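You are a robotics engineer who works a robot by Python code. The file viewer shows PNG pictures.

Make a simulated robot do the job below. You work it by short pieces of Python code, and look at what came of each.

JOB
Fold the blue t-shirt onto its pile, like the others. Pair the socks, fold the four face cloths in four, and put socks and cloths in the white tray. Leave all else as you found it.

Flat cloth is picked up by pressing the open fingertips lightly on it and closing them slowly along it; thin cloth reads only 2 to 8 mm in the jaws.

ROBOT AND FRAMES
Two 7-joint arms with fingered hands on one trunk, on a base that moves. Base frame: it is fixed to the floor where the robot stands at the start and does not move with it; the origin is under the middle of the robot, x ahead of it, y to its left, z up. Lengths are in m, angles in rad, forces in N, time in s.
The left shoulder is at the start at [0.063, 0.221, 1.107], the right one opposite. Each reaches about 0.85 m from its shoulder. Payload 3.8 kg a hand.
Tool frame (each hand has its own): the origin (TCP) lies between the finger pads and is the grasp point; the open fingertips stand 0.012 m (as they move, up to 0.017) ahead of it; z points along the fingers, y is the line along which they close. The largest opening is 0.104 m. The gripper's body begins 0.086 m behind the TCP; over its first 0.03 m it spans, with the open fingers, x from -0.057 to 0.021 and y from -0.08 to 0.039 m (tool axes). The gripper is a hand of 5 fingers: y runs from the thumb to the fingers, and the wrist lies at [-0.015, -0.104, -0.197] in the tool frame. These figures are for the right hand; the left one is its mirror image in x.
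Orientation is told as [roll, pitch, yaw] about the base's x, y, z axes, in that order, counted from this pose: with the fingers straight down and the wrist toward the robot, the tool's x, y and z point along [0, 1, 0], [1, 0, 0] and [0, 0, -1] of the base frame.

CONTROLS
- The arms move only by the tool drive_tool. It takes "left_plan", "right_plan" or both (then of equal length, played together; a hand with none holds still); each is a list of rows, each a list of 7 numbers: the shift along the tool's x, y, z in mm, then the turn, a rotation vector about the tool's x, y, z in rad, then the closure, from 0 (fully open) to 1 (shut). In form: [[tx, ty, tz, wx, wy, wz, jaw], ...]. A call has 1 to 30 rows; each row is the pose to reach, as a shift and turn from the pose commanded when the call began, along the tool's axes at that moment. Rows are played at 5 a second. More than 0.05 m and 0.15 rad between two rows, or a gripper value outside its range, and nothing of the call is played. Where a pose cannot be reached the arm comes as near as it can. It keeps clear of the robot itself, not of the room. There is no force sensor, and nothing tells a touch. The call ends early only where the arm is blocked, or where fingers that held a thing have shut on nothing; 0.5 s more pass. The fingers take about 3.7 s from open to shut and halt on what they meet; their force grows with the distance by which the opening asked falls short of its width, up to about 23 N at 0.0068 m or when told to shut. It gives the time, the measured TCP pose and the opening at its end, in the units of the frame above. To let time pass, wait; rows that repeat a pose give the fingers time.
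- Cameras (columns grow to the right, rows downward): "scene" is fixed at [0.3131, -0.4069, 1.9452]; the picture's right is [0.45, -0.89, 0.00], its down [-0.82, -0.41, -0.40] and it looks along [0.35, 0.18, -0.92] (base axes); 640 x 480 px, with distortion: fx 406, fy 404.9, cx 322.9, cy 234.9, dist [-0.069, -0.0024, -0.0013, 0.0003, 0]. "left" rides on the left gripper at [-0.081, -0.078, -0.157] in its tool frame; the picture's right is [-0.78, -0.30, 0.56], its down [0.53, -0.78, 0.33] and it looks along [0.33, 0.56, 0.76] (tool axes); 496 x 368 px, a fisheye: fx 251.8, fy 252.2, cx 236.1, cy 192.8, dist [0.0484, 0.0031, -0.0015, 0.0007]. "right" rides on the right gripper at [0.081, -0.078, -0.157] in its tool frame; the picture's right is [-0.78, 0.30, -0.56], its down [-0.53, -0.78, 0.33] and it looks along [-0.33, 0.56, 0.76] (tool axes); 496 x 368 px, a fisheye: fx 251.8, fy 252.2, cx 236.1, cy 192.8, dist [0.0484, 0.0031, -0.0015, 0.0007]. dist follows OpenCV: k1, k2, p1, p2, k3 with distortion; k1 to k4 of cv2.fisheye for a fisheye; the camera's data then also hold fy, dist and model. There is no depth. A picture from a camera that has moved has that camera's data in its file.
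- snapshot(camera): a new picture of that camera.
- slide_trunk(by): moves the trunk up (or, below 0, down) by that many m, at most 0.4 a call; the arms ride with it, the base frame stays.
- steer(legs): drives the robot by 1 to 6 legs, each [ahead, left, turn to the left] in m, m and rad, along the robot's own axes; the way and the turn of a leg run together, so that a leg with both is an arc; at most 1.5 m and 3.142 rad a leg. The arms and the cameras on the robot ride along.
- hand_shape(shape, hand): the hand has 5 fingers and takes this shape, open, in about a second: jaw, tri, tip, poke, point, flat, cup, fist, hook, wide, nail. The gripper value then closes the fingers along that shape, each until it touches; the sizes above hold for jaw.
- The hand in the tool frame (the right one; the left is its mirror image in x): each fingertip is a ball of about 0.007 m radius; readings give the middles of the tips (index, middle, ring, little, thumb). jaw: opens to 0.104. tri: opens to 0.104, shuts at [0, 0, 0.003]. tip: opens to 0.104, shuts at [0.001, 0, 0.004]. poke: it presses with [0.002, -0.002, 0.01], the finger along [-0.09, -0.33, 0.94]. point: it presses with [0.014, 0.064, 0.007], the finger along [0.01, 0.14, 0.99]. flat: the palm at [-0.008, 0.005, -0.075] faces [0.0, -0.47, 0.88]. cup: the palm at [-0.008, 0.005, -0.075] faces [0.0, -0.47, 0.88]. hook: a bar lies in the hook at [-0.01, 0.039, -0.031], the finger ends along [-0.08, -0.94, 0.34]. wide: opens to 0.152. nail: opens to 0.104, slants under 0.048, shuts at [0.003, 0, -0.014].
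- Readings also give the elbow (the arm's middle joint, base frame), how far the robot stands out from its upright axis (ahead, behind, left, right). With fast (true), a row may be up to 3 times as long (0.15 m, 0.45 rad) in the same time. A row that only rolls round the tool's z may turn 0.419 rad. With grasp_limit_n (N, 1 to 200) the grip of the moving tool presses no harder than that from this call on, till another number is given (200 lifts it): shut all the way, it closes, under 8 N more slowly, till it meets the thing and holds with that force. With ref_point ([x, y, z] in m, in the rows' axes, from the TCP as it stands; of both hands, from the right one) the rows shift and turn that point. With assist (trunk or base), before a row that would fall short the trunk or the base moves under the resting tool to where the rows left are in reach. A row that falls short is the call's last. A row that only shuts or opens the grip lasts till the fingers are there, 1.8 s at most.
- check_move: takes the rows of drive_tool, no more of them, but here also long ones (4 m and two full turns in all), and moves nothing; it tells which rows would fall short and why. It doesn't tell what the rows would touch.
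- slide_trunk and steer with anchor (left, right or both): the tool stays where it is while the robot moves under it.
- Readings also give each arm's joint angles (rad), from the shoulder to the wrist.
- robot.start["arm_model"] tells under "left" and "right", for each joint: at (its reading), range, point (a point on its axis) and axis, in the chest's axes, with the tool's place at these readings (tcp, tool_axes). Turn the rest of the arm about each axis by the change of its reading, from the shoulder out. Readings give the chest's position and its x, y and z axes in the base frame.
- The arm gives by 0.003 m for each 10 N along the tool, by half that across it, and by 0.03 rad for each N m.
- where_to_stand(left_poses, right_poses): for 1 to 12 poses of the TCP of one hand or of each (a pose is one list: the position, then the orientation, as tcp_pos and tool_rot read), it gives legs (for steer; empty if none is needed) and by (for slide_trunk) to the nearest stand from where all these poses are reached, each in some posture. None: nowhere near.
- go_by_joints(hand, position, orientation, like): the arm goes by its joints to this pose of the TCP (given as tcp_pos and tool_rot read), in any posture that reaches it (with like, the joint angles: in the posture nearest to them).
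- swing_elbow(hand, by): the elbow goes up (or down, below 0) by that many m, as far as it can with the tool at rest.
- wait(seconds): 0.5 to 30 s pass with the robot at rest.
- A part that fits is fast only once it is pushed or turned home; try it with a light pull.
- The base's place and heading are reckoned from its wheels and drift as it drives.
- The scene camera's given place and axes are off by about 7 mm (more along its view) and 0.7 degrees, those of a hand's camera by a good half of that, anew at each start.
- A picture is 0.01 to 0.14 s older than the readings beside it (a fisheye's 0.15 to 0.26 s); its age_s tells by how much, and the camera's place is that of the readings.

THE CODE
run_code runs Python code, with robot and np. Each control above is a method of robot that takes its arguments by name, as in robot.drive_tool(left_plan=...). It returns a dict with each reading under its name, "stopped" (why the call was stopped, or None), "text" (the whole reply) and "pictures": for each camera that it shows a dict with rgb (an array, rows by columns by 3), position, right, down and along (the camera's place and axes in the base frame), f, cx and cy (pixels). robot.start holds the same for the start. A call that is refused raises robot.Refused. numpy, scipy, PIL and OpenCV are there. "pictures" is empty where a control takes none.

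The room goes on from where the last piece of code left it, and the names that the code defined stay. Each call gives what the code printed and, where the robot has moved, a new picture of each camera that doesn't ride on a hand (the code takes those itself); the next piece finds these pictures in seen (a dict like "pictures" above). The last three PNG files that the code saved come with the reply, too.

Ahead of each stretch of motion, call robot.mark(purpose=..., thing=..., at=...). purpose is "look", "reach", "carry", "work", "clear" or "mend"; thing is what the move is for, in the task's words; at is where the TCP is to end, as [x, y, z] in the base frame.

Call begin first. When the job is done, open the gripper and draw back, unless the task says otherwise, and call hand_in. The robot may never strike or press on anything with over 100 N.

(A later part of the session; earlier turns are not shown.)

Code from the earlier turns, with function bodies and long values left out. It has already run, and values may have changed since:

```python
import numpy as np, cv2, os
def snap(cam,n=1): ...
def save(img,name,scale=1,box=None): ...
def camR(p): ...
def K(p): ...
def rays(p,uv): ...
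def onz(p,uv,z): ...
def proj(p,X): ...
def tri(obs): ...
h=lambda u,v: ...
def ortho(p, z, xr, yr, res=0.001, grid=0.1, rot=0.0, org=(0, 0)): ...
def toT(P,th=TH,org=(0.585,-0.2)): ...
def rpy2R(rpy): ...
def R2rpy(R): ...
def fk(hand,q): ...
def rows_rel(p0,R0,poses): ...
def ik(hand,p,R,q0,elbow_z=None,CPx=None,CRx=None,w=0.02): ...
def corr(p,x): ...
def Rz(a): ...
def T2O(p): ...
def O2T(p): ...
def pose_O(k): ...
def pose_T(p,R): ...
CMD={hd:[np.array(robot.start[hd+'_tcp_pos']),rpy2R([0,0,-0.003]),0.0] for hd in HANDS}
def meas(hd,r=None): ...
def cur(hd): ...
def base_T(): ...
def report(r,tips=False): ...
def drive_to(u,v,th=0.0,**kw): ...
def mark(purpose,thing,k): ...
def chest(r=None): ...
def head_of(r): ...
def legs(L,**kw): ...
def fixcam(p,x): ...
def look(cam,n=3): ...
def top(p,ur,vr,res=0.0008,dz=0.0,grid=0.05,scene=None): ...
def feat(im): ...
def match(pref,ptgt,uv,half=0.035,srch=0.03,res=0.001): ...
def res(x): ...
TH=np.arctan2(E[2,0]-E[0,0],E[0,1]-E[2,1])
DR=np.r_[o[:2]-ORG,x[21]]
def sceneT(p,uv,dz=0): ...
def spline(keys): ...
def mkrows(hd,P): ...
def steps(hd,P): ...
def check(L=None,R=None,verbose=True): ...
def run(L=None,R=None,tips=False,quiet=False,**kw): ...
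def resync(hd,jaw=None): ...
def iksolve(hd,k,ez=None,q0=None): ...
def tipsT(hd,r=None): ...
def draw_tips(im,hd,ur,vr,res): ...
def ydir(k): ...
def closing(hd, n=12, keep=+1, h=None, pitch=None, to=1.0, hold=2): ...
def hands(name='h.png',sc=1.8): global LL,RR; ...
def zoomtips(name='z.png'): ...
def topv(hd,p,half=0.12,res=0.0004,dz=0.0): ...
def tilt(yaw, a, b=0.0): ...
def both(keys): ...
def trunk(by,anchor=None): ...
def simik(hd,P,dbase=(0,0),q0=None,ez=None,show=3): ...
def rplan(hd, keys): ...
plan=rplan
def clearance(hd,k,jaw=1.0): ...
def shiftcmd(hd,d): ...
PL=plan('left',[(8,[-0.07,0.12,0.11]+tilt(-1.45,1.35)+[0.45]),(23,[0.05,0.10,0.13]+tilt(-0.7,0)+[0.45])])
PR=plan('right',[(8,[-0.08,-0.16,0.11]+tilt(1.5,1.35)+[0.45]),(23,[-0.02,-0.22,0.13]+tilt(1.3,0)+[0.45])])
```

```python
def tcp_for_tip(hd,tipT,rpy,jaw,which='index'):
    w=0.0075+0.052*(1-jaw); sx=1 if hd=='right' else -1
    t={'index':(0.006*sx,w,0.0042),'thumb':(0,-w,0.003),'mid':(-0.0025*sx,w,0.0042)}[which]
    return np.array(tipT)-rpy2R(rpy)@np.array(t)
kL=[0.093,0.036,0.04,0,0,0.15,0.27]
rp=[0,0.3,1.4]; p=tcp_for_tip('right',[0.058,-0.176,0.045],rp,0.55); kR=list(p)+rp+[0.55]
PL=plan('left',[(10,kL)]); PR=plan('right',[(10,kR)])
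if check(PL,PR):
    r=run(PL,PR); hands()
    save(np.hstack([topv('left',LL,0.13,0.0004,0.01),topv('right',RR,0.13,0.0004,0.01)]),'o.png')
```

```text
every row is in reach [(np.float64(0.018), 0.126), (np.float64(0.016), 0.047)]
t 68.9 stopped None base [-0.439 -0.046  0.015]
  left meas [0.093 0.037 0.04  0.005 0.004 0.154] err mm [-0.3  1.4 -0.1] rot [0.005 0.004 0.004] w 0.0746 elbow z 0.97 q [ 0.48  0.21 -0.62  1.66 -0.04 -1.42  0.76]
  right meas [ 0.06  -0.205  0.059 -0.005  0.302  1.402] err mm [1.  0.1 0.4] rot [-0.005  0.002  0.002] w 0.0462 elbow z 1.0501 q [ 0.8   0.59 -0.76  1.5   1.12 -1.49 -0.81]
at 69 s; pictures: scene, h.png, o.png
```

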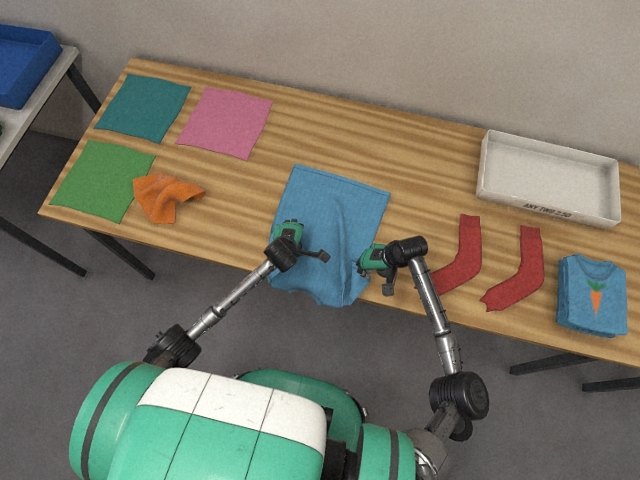

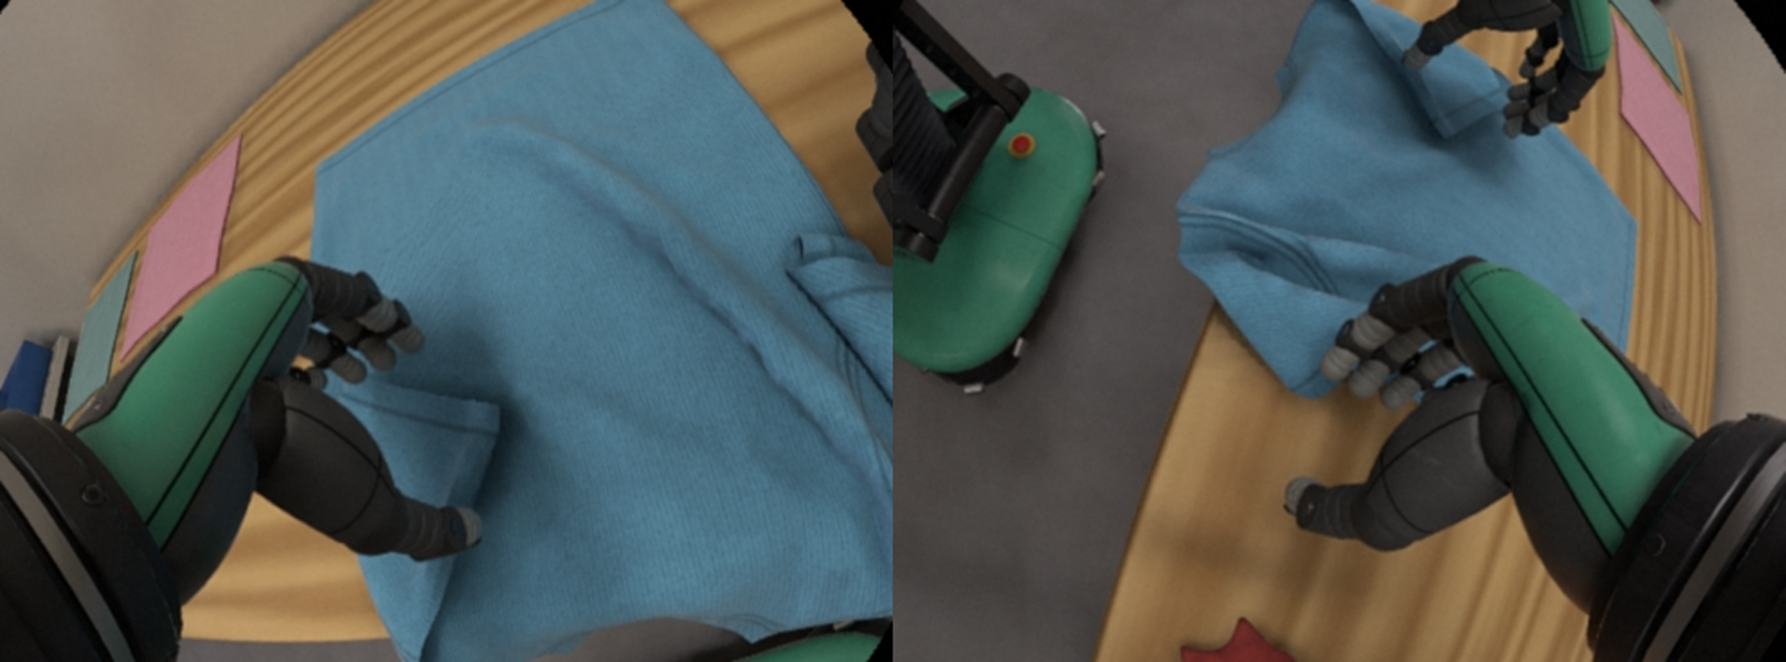

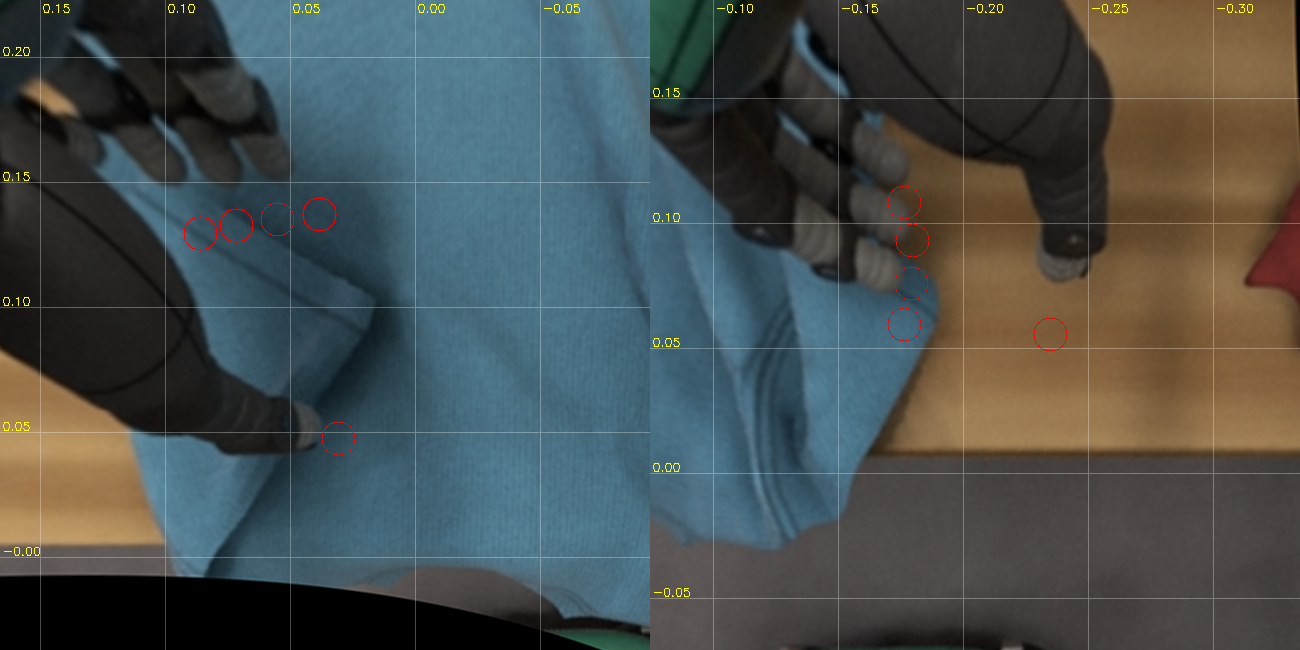

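```python
kL=[0.096,0.041,0.010,0,0,0.15,0.27]
kR=cur('right'); kR[0]-=0.002; kR[1]+=0.003; kR[2]=0.0195
r=run(plan('left',[(7,kL)]),plan('right',[(7,kR)]),tips=True); hands()
```

```text
t 70.8 stopped None base [-0.439 -0.046  0.015]
  left meas [0.095 0.042 0.01  0.005 0.002 0.152] err mm [-0.9  1.3  0. ] rot [0.005 0.002 0.002] w 0.0746 elbow z 0.9669 q [ 0.46  0.21 -0.62  1.6  -0.05 -1.33  0.78]
    tips [[-0.0061, 0.0441, 0.0047], [0.0108, 0.0449, 0.0042], [0.0269, 0.046, 0.0001], [0.0421, 0.0437, -0.013], [0.0, -0.0455, 0.0024]]
  right meas [ 0.058 -0.202  0.021 -0.008  0.299  1.4  ] err mm [0.8 0.2 1.7] rot [-0.008 -0.001 -0.   ] w 0.0459 elbow z 1.0389 q [ 0.76  0.56 -0.78  1.44  1.09 -1.41 -0.85]
    tips [[0.0065, 0.0294, 0.0044], [-0.0112, 0.0303, 0.0041], [-0.028, 0.0313, -0.0002], [-0.0427, 0.0336, -0.0116], [-0.0003, -0.0311, 0.0029]]
at 71 s; pictures: scene, h.png
```

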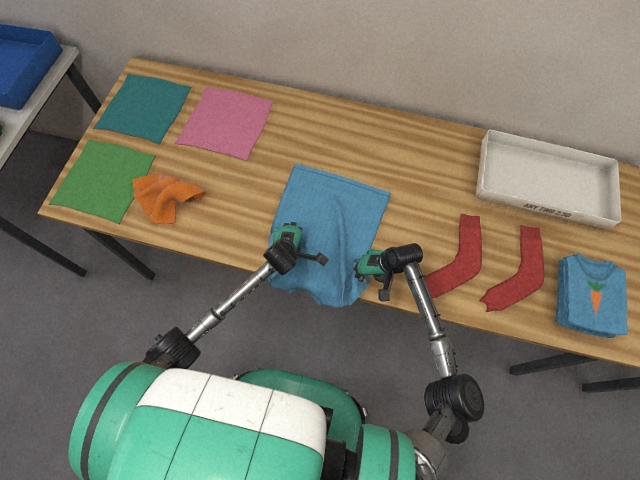

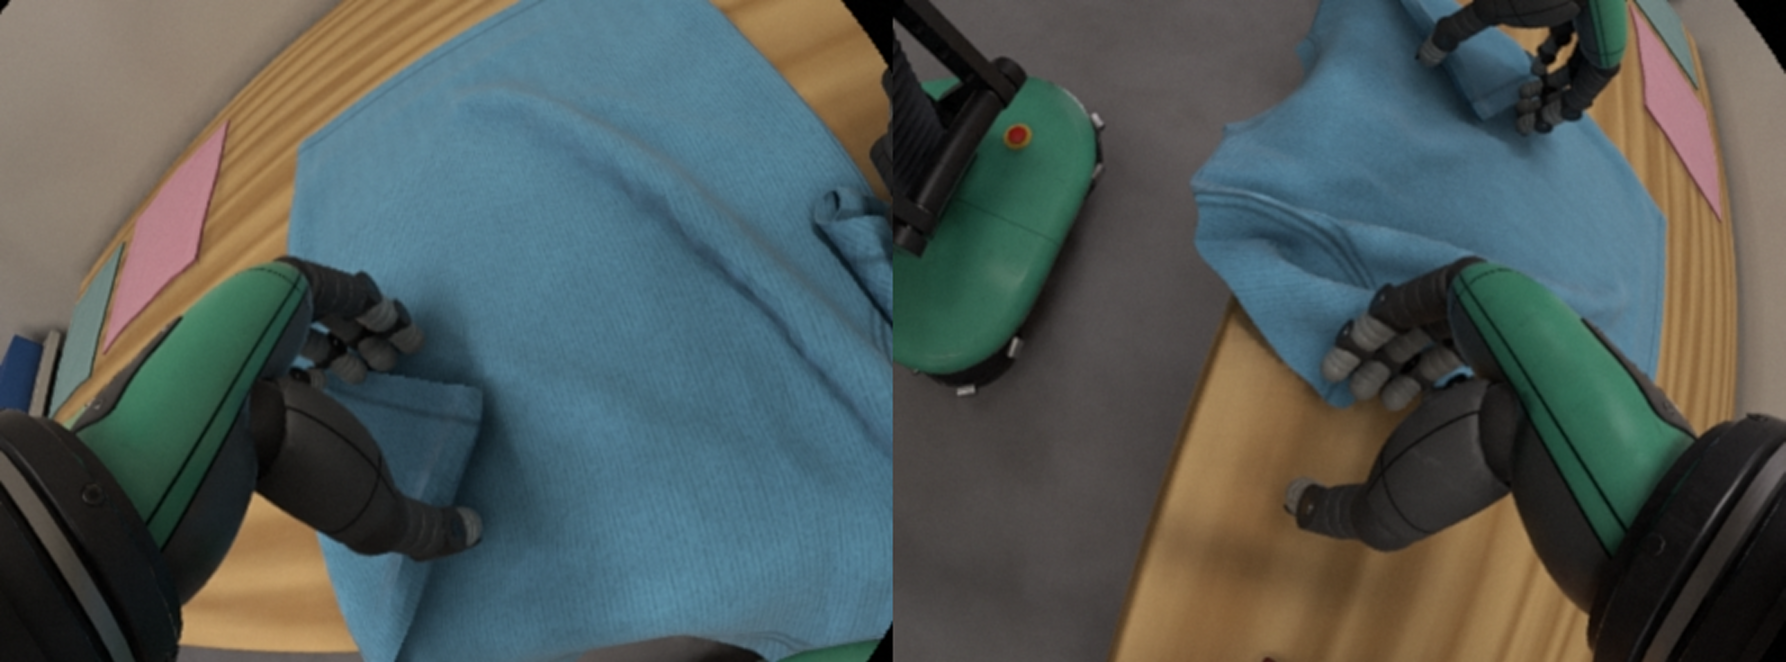

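```python
kL[2]=0.006; k1=cur('right'); k1[2]=0.018; k2=k1.copy(); k2[1]-=0.097; k2[0]+=0.0
mark('work','blue t-shirt',k2)
r=run(plan('left',[(2,kL),(14,kL)]),plan('right',[(2,k1),(14,k2)]),tips=True); hands()
SS=look('scene',6); save(top(SS,(-0.15,0.55),(-0.42,0.28),0.0008),'o.png')
```

```text
t 74.1 stopped None base [-0.439 -0.046  0.015]
  left meas [ 0.095  0.042  0.009  0.004 -0.005  0.152] err mm [-0.7  1.2  2.6] rot [ 0.004 -0.005  0.002] w 0.075 elbow z 0.966 q [ 0.45  0.21 -0.63  1.59 -0.06 -1.32  0.78]
    tips [[-0.0055, 0.0449, 0.0036], [0.0108, 0.0449, 0.0042], [0.0269, 0.046, 0.0001], [0.0421, 0.0437, -0.013], [0.0, -0.0455, 0.0024]]
  right meas [ 0.058 -0.297  0.021 -0.003  0.291  1.402] err mm [0.7 1.5 2.9] rot [-0.003 -0.009  0.002] w 0.047 elbow z 1.053 q [ 0.71  0.72 -0.69  1.41  1.21 -1.41 -1.04]
    tips [[0.0067, 0.0306, 0.0041], [-0.0112, 0.0303, 0.0041], [-0.028, 0.0313, -0.0002], [-0.0427, 0.0336, -0.0116], [-0.0003, -0.0311, 0.0029]]
at 74 s; pictures: scene, h.png, o.png
```

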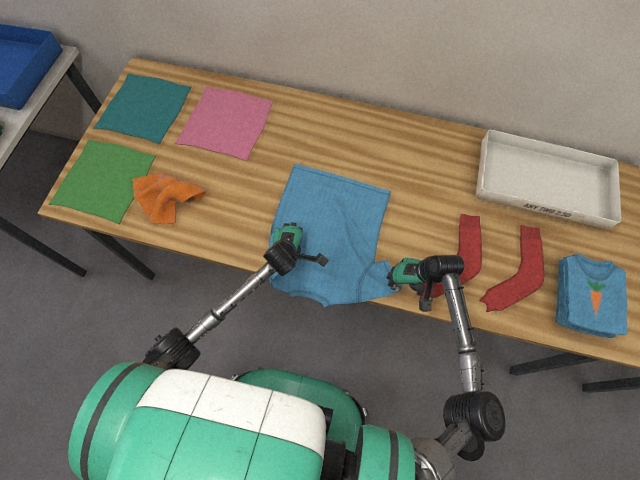

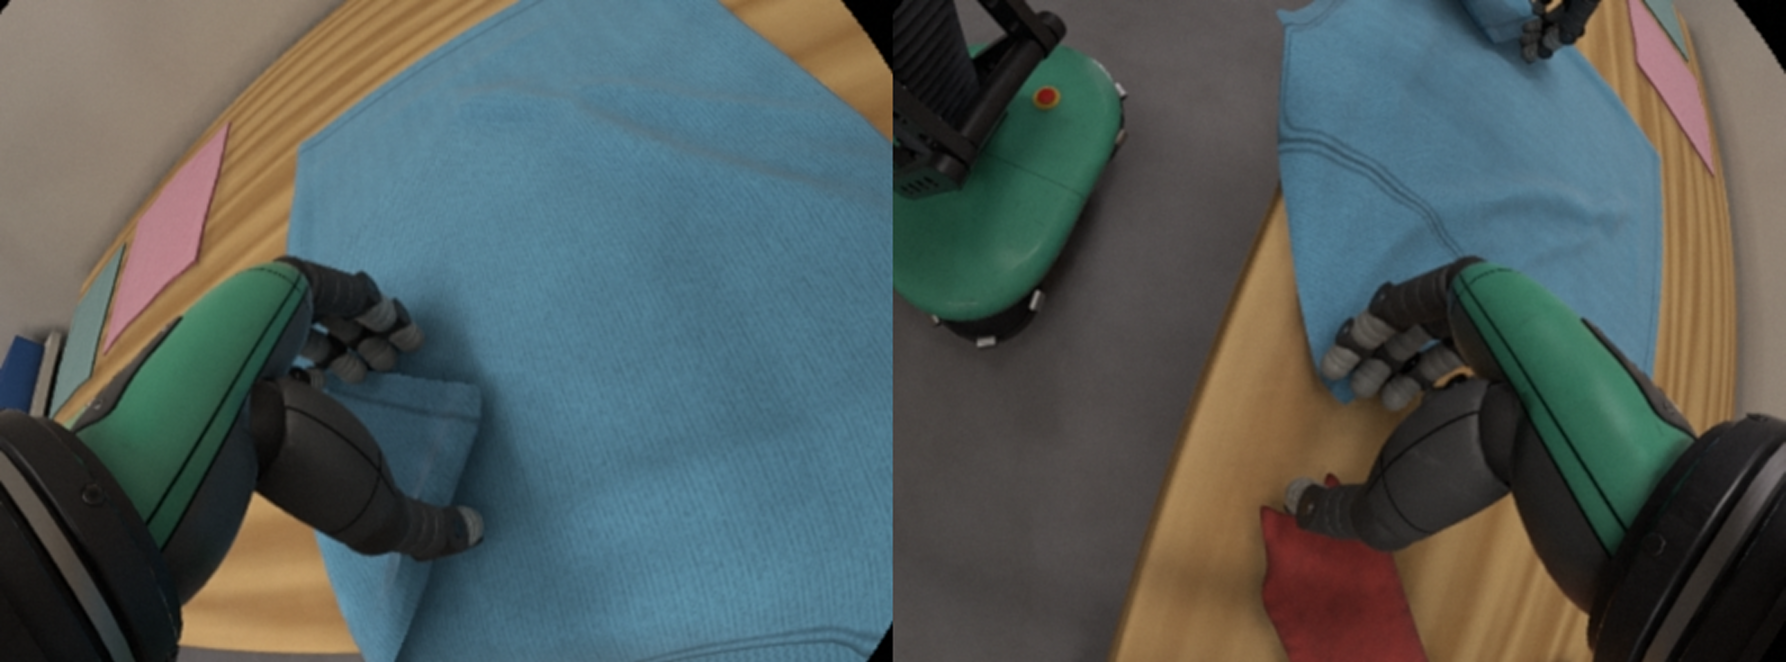

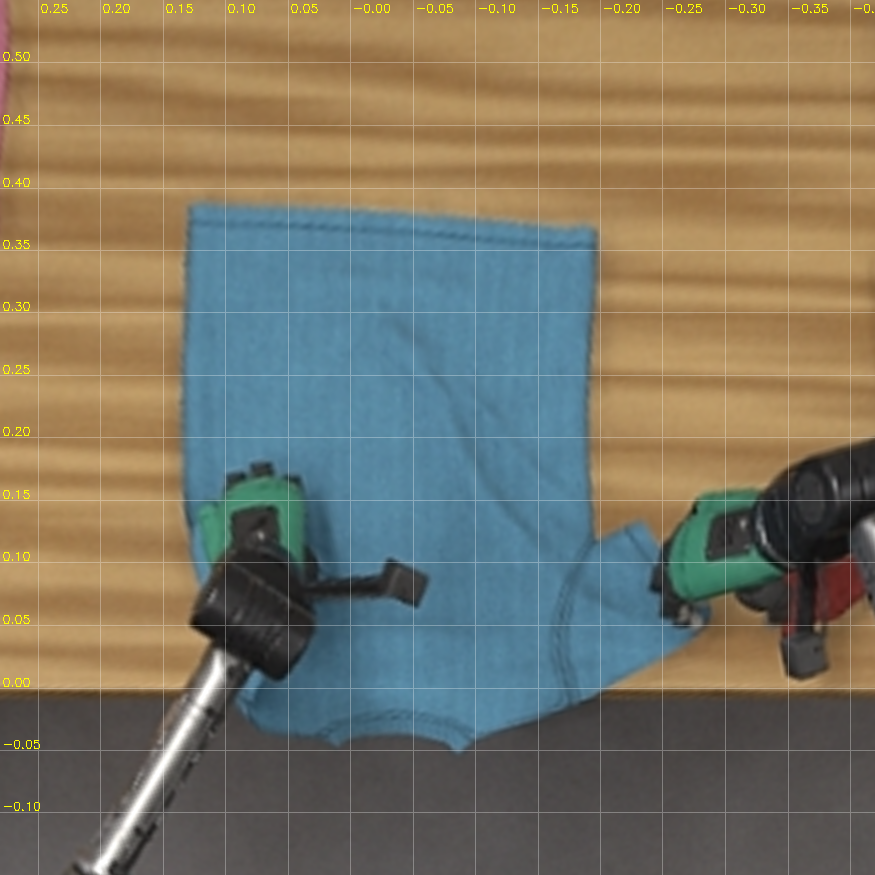

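```python
k=cur('left'); k[2]=0.0102
k2=k.copy(); k2[6]=1.0
PL=np.vstack([plan('left',[(2,k)]),[k+(k2-k)*min(i/17,1) for i in range(1,19)]])
yw=1.8; yd=np.array([np.cos(yw),np.sin(yw)])
th=np.array([0.097,-0.259])+0.011*yd; c=th+0.033*yd
kR=[c[0],c[1],0.035,0,0.01,yw,0.52]
k1=cur('right'); k1[2]+=0.022
PR=plan('right',[(3,k1),(12,kR),(20,kR)])
mark('reach','blue t-shirt',k2)
if check(PL,PR):
    r=run(PL,PR,tips=True,grasp_limit_n=14); hands(); zoomtips()
```

```text
every row is in reach [(np.float64(0.002), 0.0), (np.float64(0.015), 0.082)]
t 79.2 stopped None base [-0.439 -0.046  0.015]
  left meas [0.096 0.042 0.01  0.005 0.003 0.152] err mm [ 0.2  1.3 -0.4] rot [0.005 0.003 0.002] w 0.0111 elbow z 0.9669 q [ 0.46  0.21 -0.62  1.59 -0.05 -1.33  0.77]
    tips [[-0.0063, 0.0126, 0.0027], [0.011, 0.0127, 0.003], [0.0265, 0.0097, 0.0015], [0.0425, 0.0109, -0.0125], [-0.0002, -0.0035, 0.0002]]
  right meas [ 0.087 -0.217  0.035 -0.005  0.012  1.801] err mm [ 0.5 -0.4  0.1] rot [-0.005  0.002  0.001] w 0.049 elbow z 1.0559 q [ 0.87  0.48 -0.68  1.06  1.42 -1.55 -1.53]
    tips [[0.0059, 0.0319, 0.0041], [-0.0109, 0.0318, 0.0039], [-0.0283, 0.0314, -0.0005], [-0.0427, 0.0336, -0.0116], [-0.0002, -0.0329, 0.0033]]
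at 79 s; pictures: scene, h.png, z.png
```

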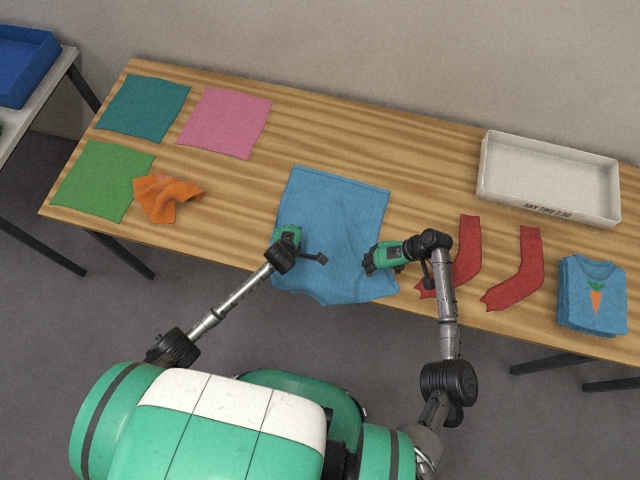

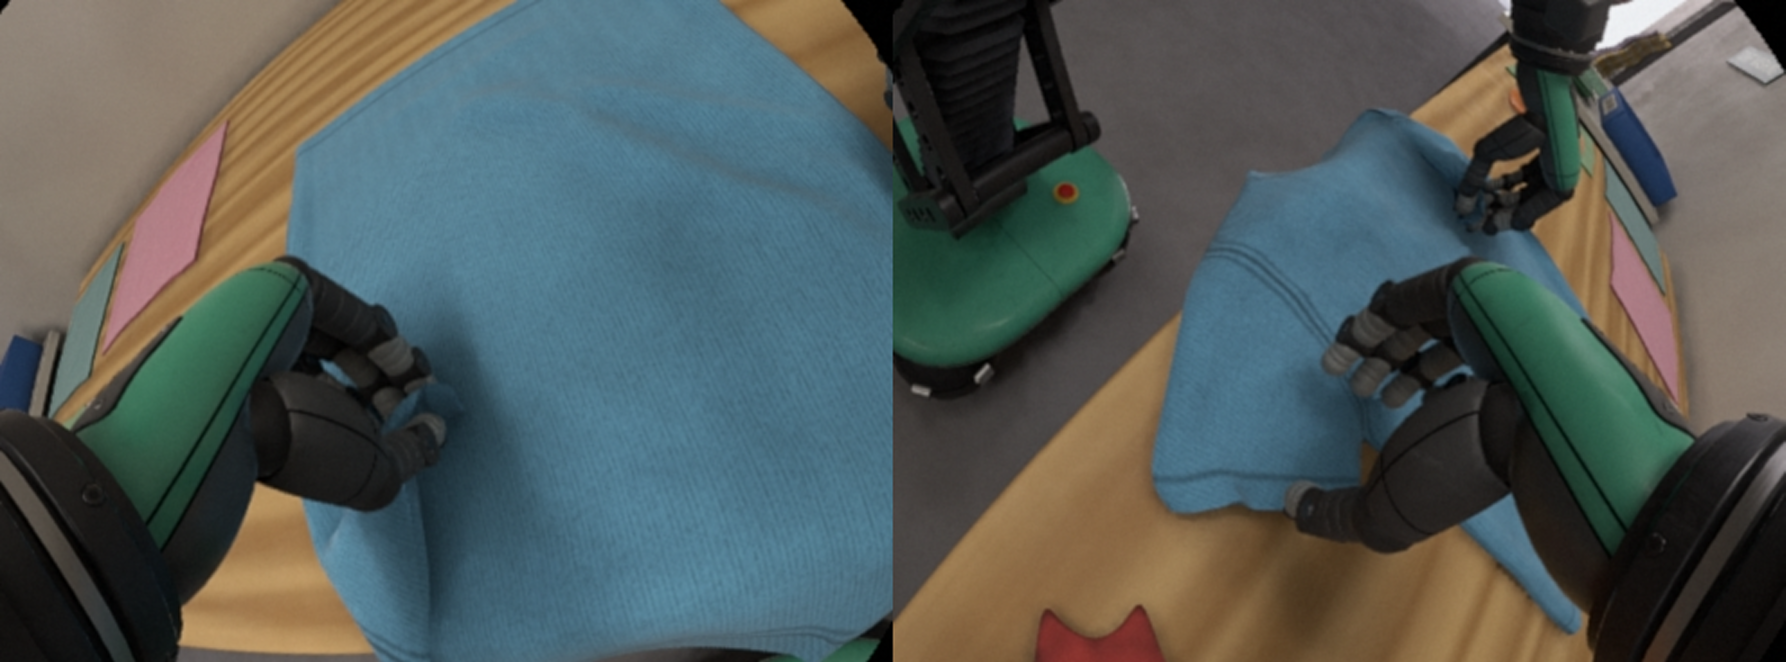

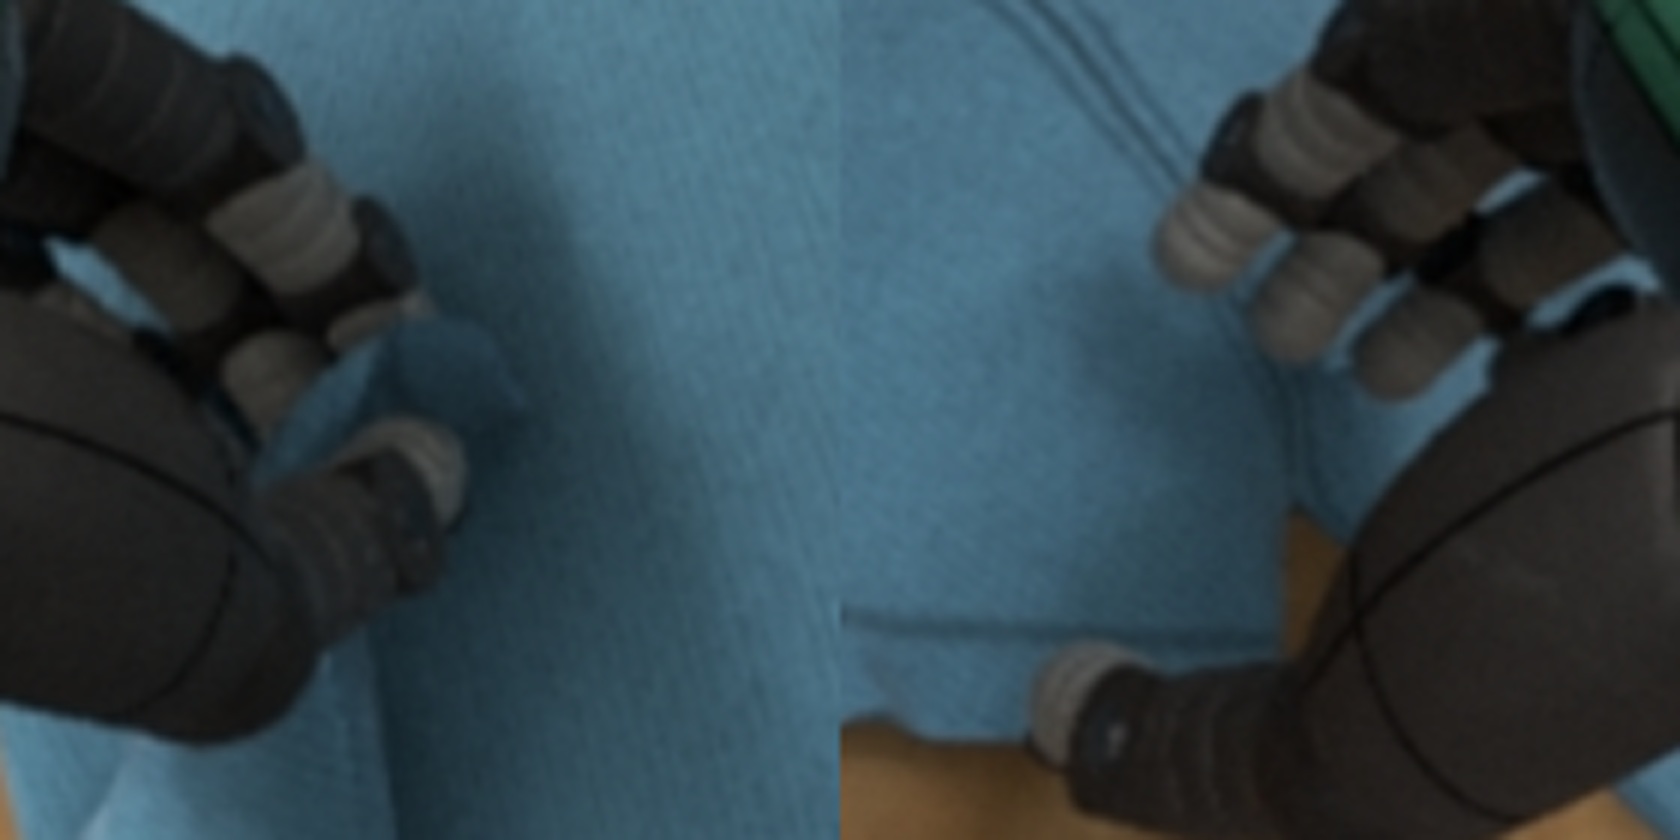

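```python
PL=plan('left',[(4,[0.092,0.032,0.055,0,0,0.08,1]),(10,[0.08,-0.04,0.06,0,0,-0.15,1]),(16,[0.072,-0.088,0.024,0,0,-0.31,1])])
kR=cur('right'); kR[2]=0.008
PR=plan('right',[(8,kR),(16,kR)])
mark('work','blue t-shirt',PL[-1])
if check(PL,PR):
    r=run(PL,PR,tips=True); hands()
    SS=look('scene',6); save(top(SS,(-0.15,0.55),(-0.42,0.28),0.0008),'o.png')
```

```text
every row is in reach [(np.float64(0.016), 0.044), (np.float64(0.005), 0.0)]
t 82.8 stopped None base [-0.439 -0.046  0.015]
  left meas [ 0.071 -0.087  0.023  0.005  0.004 -0.31 ] err mm [-0.8  1.2 -0.8] rot [ 0.005  0.004 -0.   ] w 0.0092 elbow z 0.987 q [ 0.62  0.15 -0.89  1.53  0.18 -1.23  0.59]
    tips [[-0.0057, 0.0119, 0.004], [0.011, 0.0127, 0.003], [0.0268, 0.0077, 0.0009], [0.0422, 0.0083, -0.0119], [-0.0016, -0.004, -0.0008]]
  right meas [ 0.089 -0.216  0.013 -0.009  0.003  1.801] err mm [ 1.7 -0.1  4.5] rot [-0.009 -0.007  0.001] w 0.0493 elbow z 1.0521 q [ 0.86  0.45 -0.69  0.98  1.41 -1.51 -1.59]
    tips [[0.0059, 0.0319, 0.0041], [-0.0109, 0.0318, 0.0039], [-0.0283, 0.0314, -0.0005], [-0.0427, 0.0336, -0.0116], [-0.0002, -0.0329, 0.0033]]
at 83 s; pictures: scene, h.png, o.png
```

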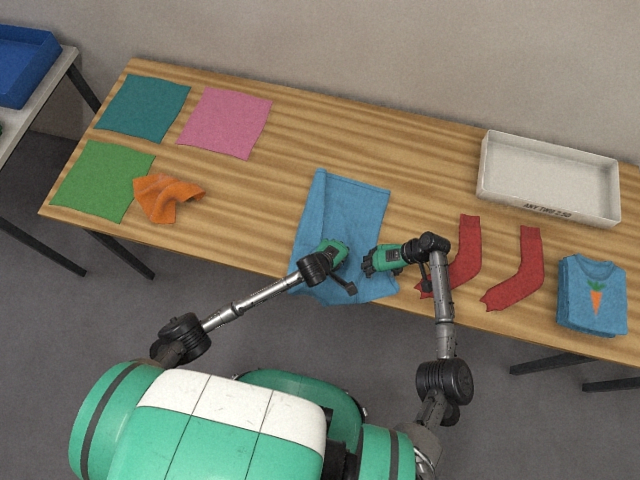

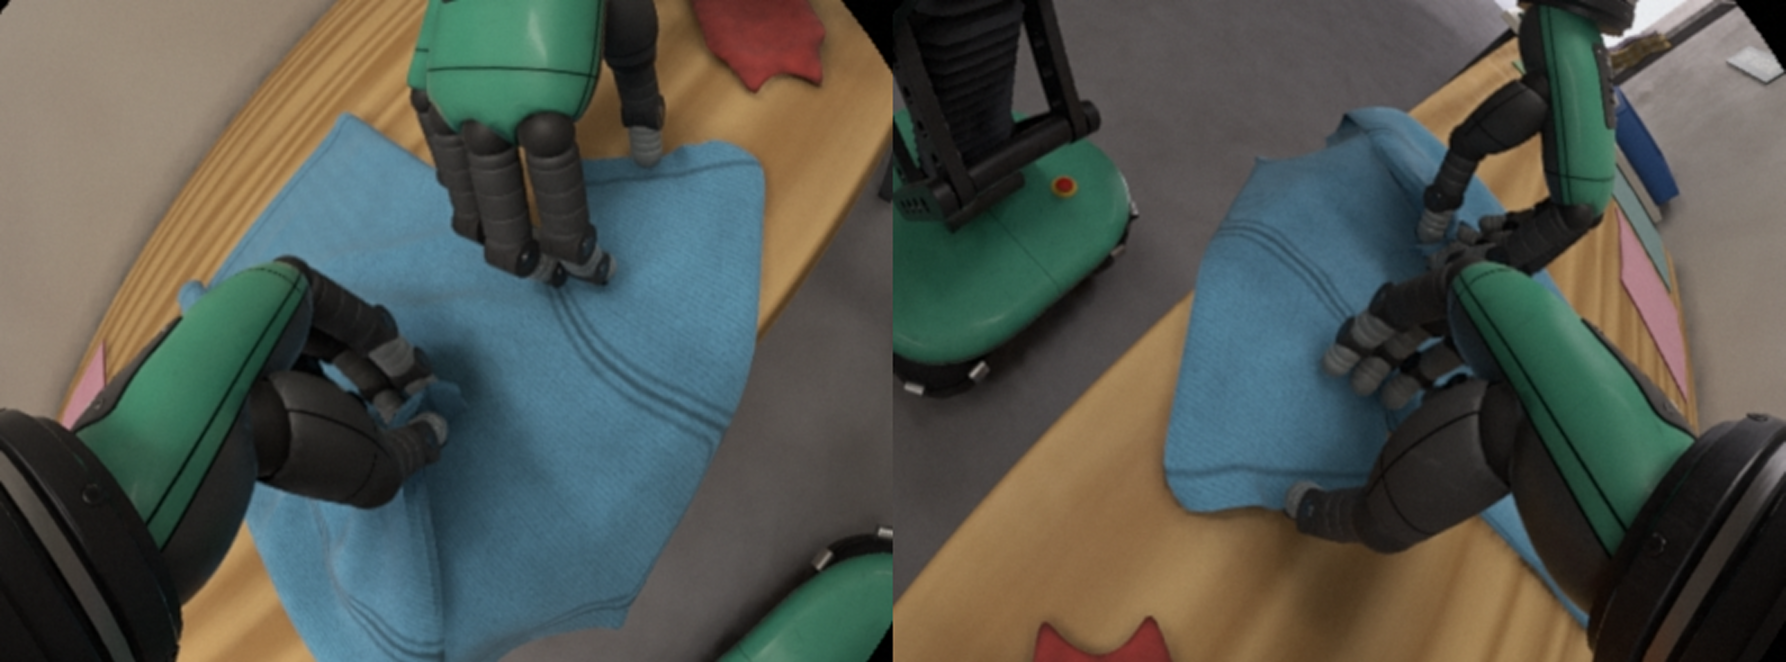

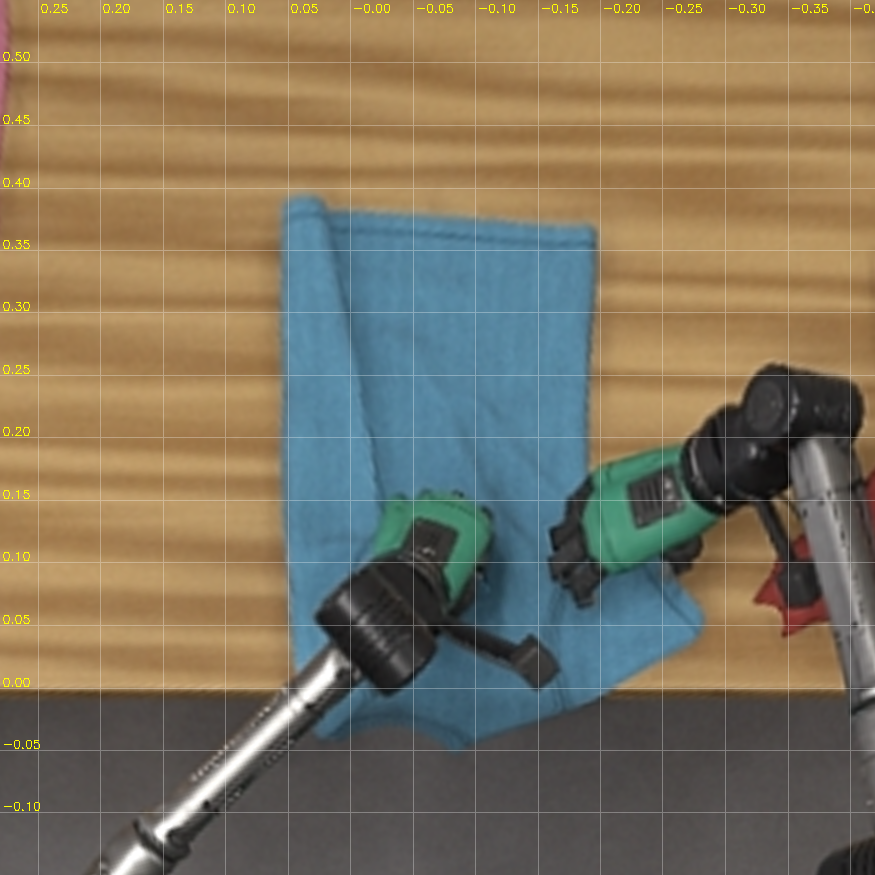

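```python
PL=plan('left',[(3,[0.068,-0.079,0.019,0,0,-0.33,1]),(11,[0.068,-0.079,0.019,0,0,-0.33,0.62]),(15,[0.075,-0.06,0.075,0,0,-0.38,0.55]),(23,[0.15,0.12,0.12,0,0,-0.6,0.55])])
PR=closing('right',14,0.7,hold=9)
mark('clear','blue t-shirt',PL[-1])
if check(PL,PR):
    r=run(PL,PR,tips=True); hands()
    SS=look('scene',6); save(top(SS,(-0.15,0.55),(-0.42,0.28),0.0008),'o.png')
```

```text
every row is in reach [(np.float64(0.035), 0.038), (np.float64(0.001), 0.0)]
t 87.7 stopped None base [-0.439 -0.046  0.015]
  left meas [ 0.149  0.121  0.12  -0.002  0.003 -0.595] err mm [-0.7  1.   0. ] rot [-0.002  0.003  0.005] w 0.0454 elbow z 1.0438 q [ 0.78  0.52 -0.56  1.49  0.87 -1.24 -0.16]
    tips [[-0.0061, 0.0302, 0.0037], [0.0114, 0.0303, 0.0044], [0.0281, 0.0312, 0.0], [0.0433, 0.0322, -0.0118], [0.0002, -0.0308, 0.0028]]
  right meas [ 0.084 -0.199  0.012 -0.009  0.011  1.801] err mm [ 1.2 -0.3  3.7] rot [-0.009  0.001  0.001] w 0.0068 elbow z 1.048 q [ 0.85  0.44 -0.7   1.03  1.39 -1.5  -1.54]
    tips [[0.0066, 0.0086, 0.003], [-0.0114, 0.0103, 0.0026], [-0.0282, 0.0059, 0.0003], [-0.0425, 0.0068, -0.0116], [0.0014, -0.0066, 0.0009]]
at 88 s; pictures: scene, h.png, o.png
```

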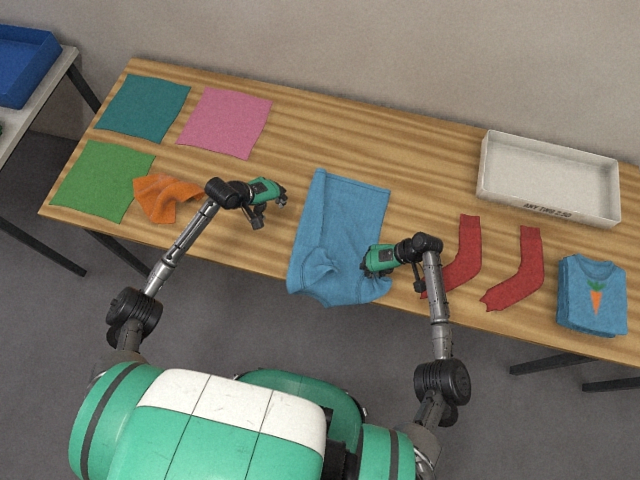

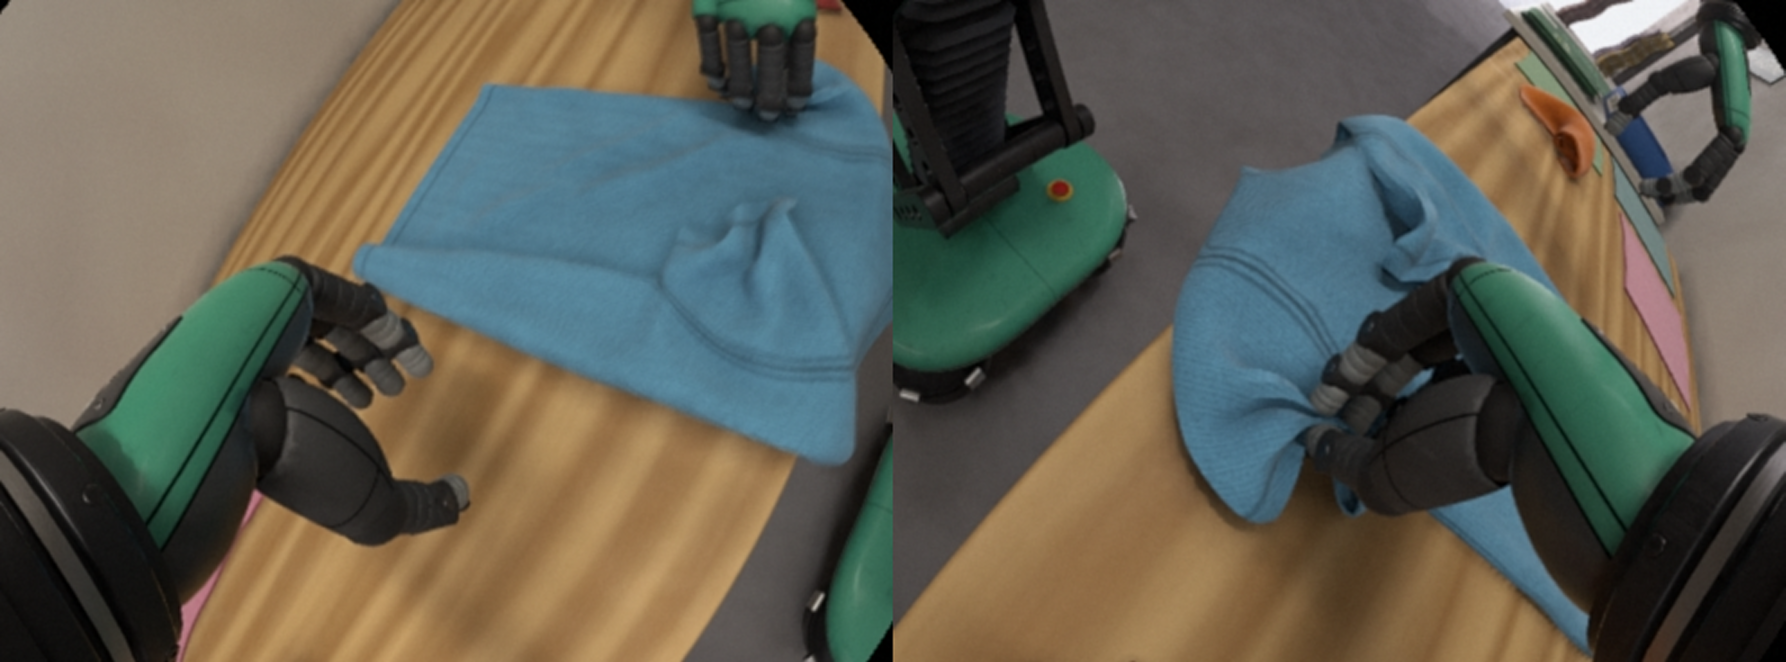

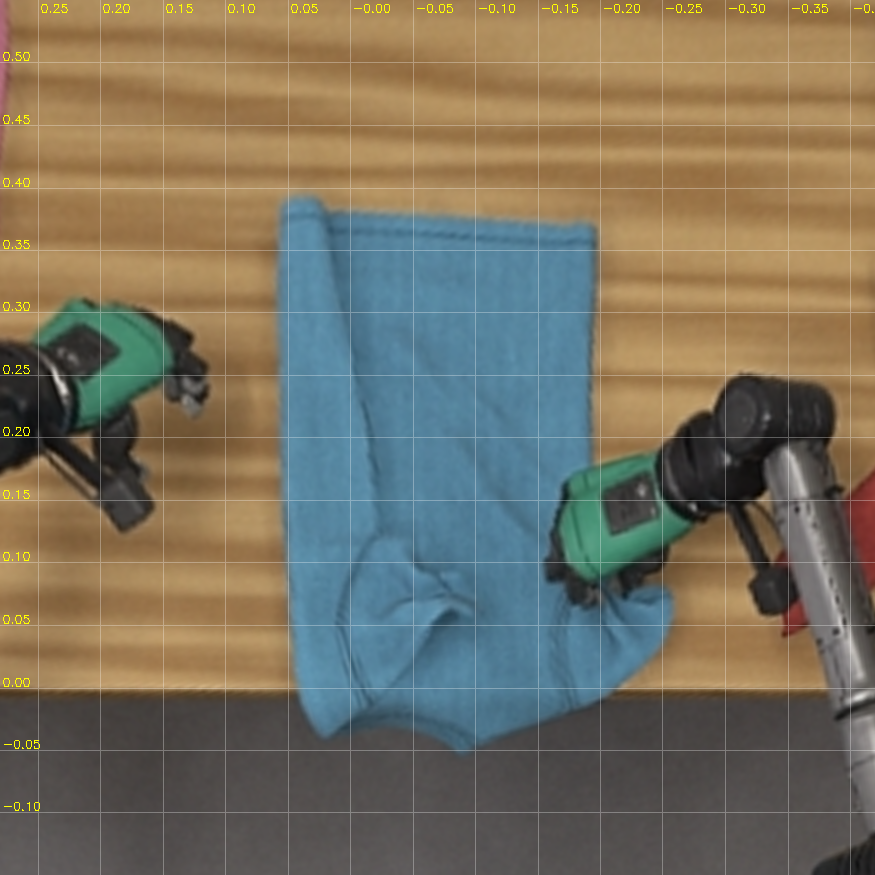

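```python
for b in (-0.9,-0.75,-0.6,-0.45):
    PR=plan('right',[(4,[0.084,-0.188,0.05]+tilt(1.78,0,-0.08)+[1]),(10,[0.083,-0.125,0.095]+tilt(1.7,0,b*0.45)+[1]),(15,[0.082,-0.07,0.072]+tilt(1.6,0,b*0.85)+[1]),(20,[0.082,-0.052,0.038]+tilt(1.55,0,b)+[1])])
    ok=check(None,PR)
    if ok: break
print(b,clearance('right',PR[-1]))
mark('work','blue t-shirt',PR[-1])
if ok:
    r=run(None,PR,tips=True); hands()
    SS=look('scene',6); save(top(SS,(-0.15,0.55),(-0.42,0.28),0.0008),'o.png')
```

```text
every row is in reach [(np.float64(0.015), 0.085)]
-0.9 [0.023 0.034 0.025 0.019 0.026 0.027 0.068 0.103 0.056 0.056 0.17  0.187 0.141]
t 92.3 stopped None base [-0.439 -0.046  0.015]
  left meas [ 0.15   0.121  0.12   0.     0.004 -0.604] err mm [-0.2  1.   0.1] rot [ 0.     0.004 -0.004] w 0.0454 elbow z 1.047 q [ 0.79  0.53 -0.58  1.49  0.89 -1.23 -0.16]
    tips [[-0.0061, 0.0302, 0.0037], [0.0114, 0.0303, 0.0044], [0.0281, 0.0312, 0.0], [0.0433, 0.0322, -0.0118], [0.0002, -0.0308, 0.0028]]
  right meas [ 0.082 -0.053  0.038 -0.024  0.898  1.543] err mm [ 0.  -0.7  0.3] rot [ 0.002 -0.002  0.005] w 0.0057 elbow z 1.1229 q [ 1.24 -0.21 -1.4   0.56  0.96 -1.55 -0.74]
    tips [[0.005, 0.008, 0.0028], [-0.0115, 0.0086, 0.0032], [-0.0278, 0.005, -0.0005], [-0.0431, 0.0056, -0.0107], [-0.0001, -0.0072, 0.0018]]
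at 92 s; pictures: scene, h.png, o.png
```

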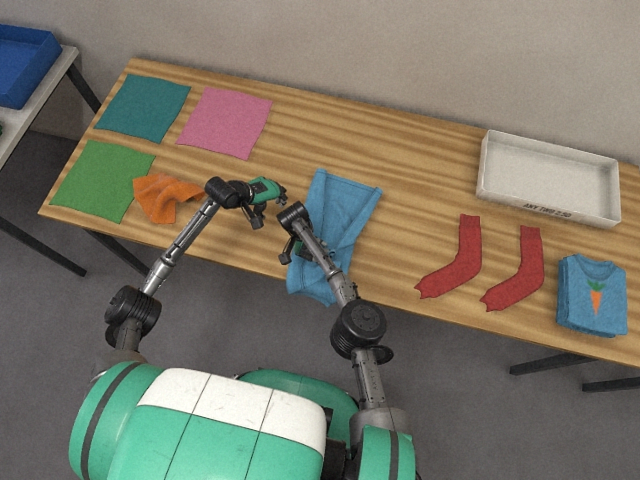

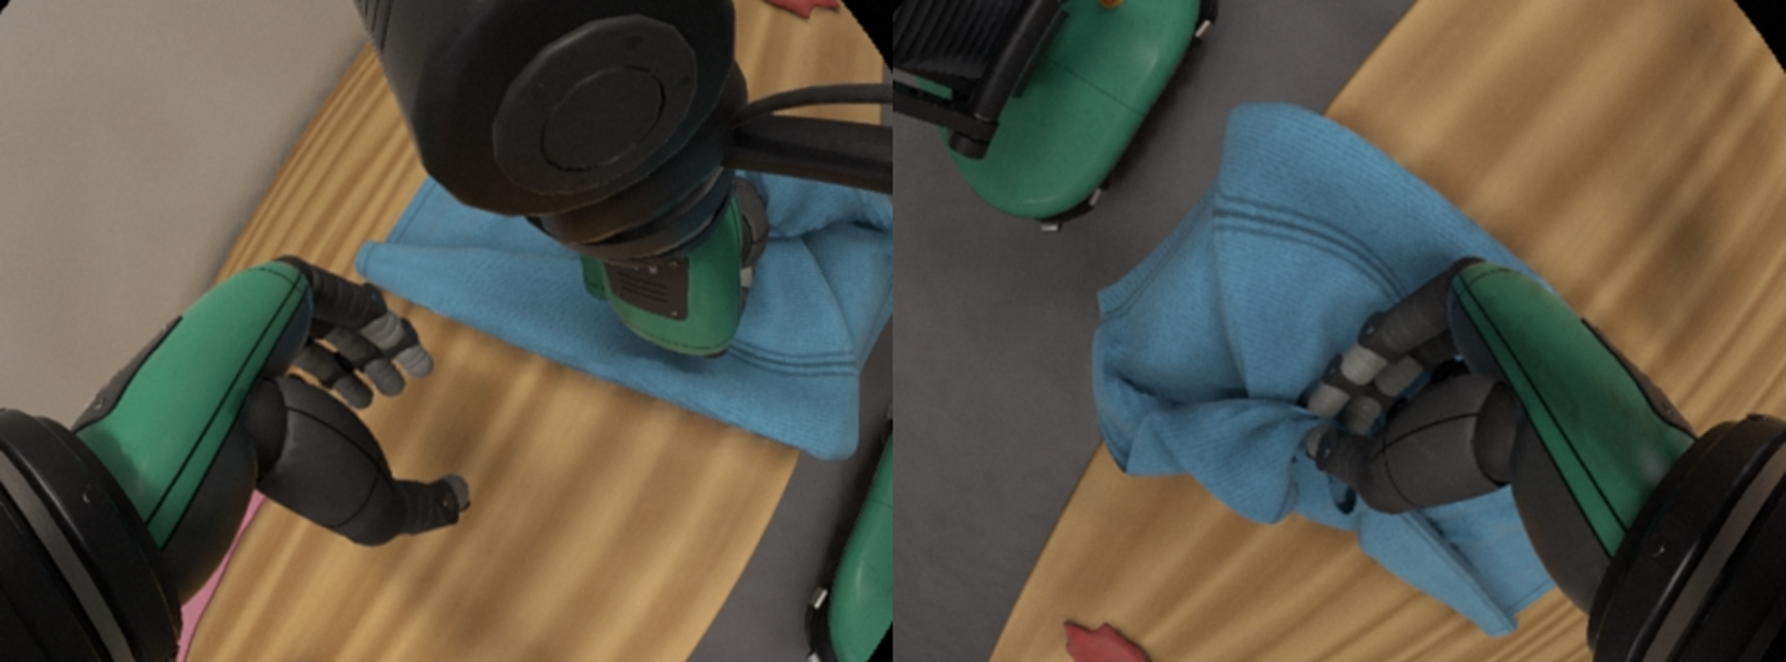

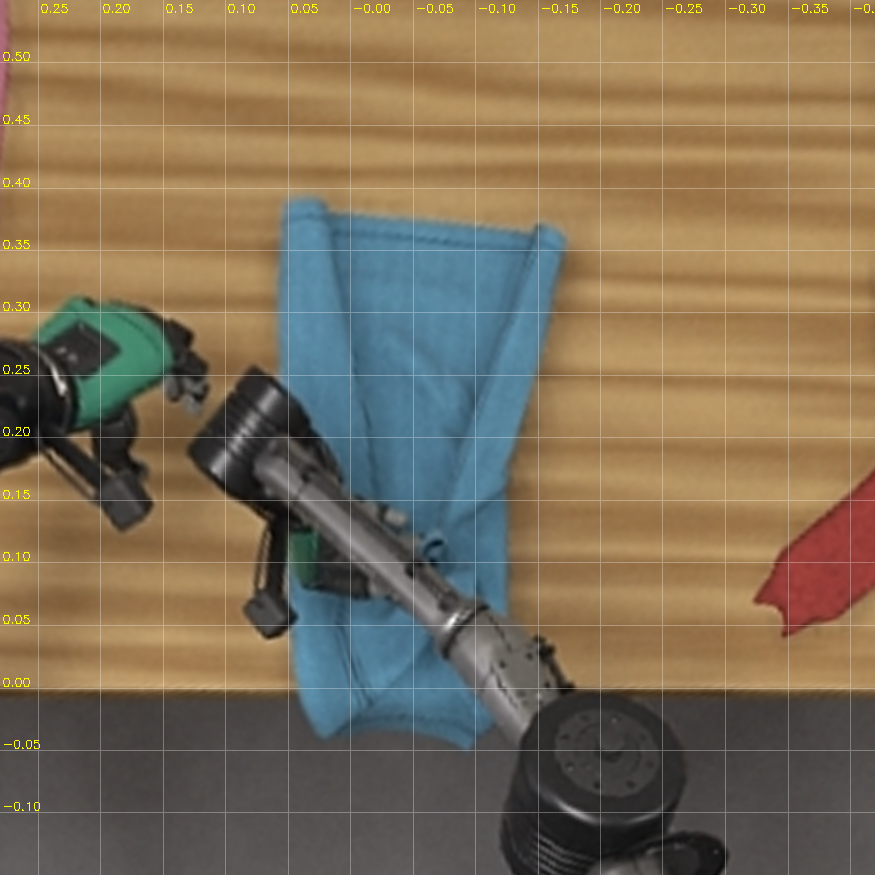

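```python
PR=plan('right',[(3,[0.082,-0.042,0.036]+tilt(1.55,0,-0.8)+[1]),(11,[0.078,-0.022,0.04]+tilt(1.5,0,-0.45)+[0.6]),(15,[0.074,-0.01,0.07]+tilt(1.45,0,-0.25)+[0.55]),(19,[0.07,-0.04,0.125]+tilt(1.35,0,-0.1)+[0.55]),(27,[0.09,-0.22,0.13]+tilt(1.0,0,0)+[0.55])])
mark('clear','blue t-shirt',PR[-1])
if check(None,PR):
    r=run(None,PR); hands()
    SS=look('scene',6); save(top(SS,(-0.1,0.45),(-0.3,0.25),0.0006),'o.png')
```

```text
every row is in reach [(np.float64(0.031), 0.06)]
t 98.7 stopped None base [-0.439 -0.046  0.015]
  left meas [ 0.15   0.121  0.12   0.     0.005 -0.604] err mm [-0.1  0.8 -0.3] rot [ 0.     0.005 -0.004] w 0.0454 elbow z 1.047 q [ 0.79  0.53 -0.58  1.48  0.89 -1.23 -0.16]
  right meas [ 0.09  -0.219  0.131  0.     0.002  1.002] err mm [-0.5  0.6  0.5] rot [0.    0.002 0.002] w 0.0453 elbow z 1.1149 q [ 0.96  0.91 -0.95  1.65  1.45 -1.06 -0.45]
at 99 s; pictures: scene, h.png, o.png
```

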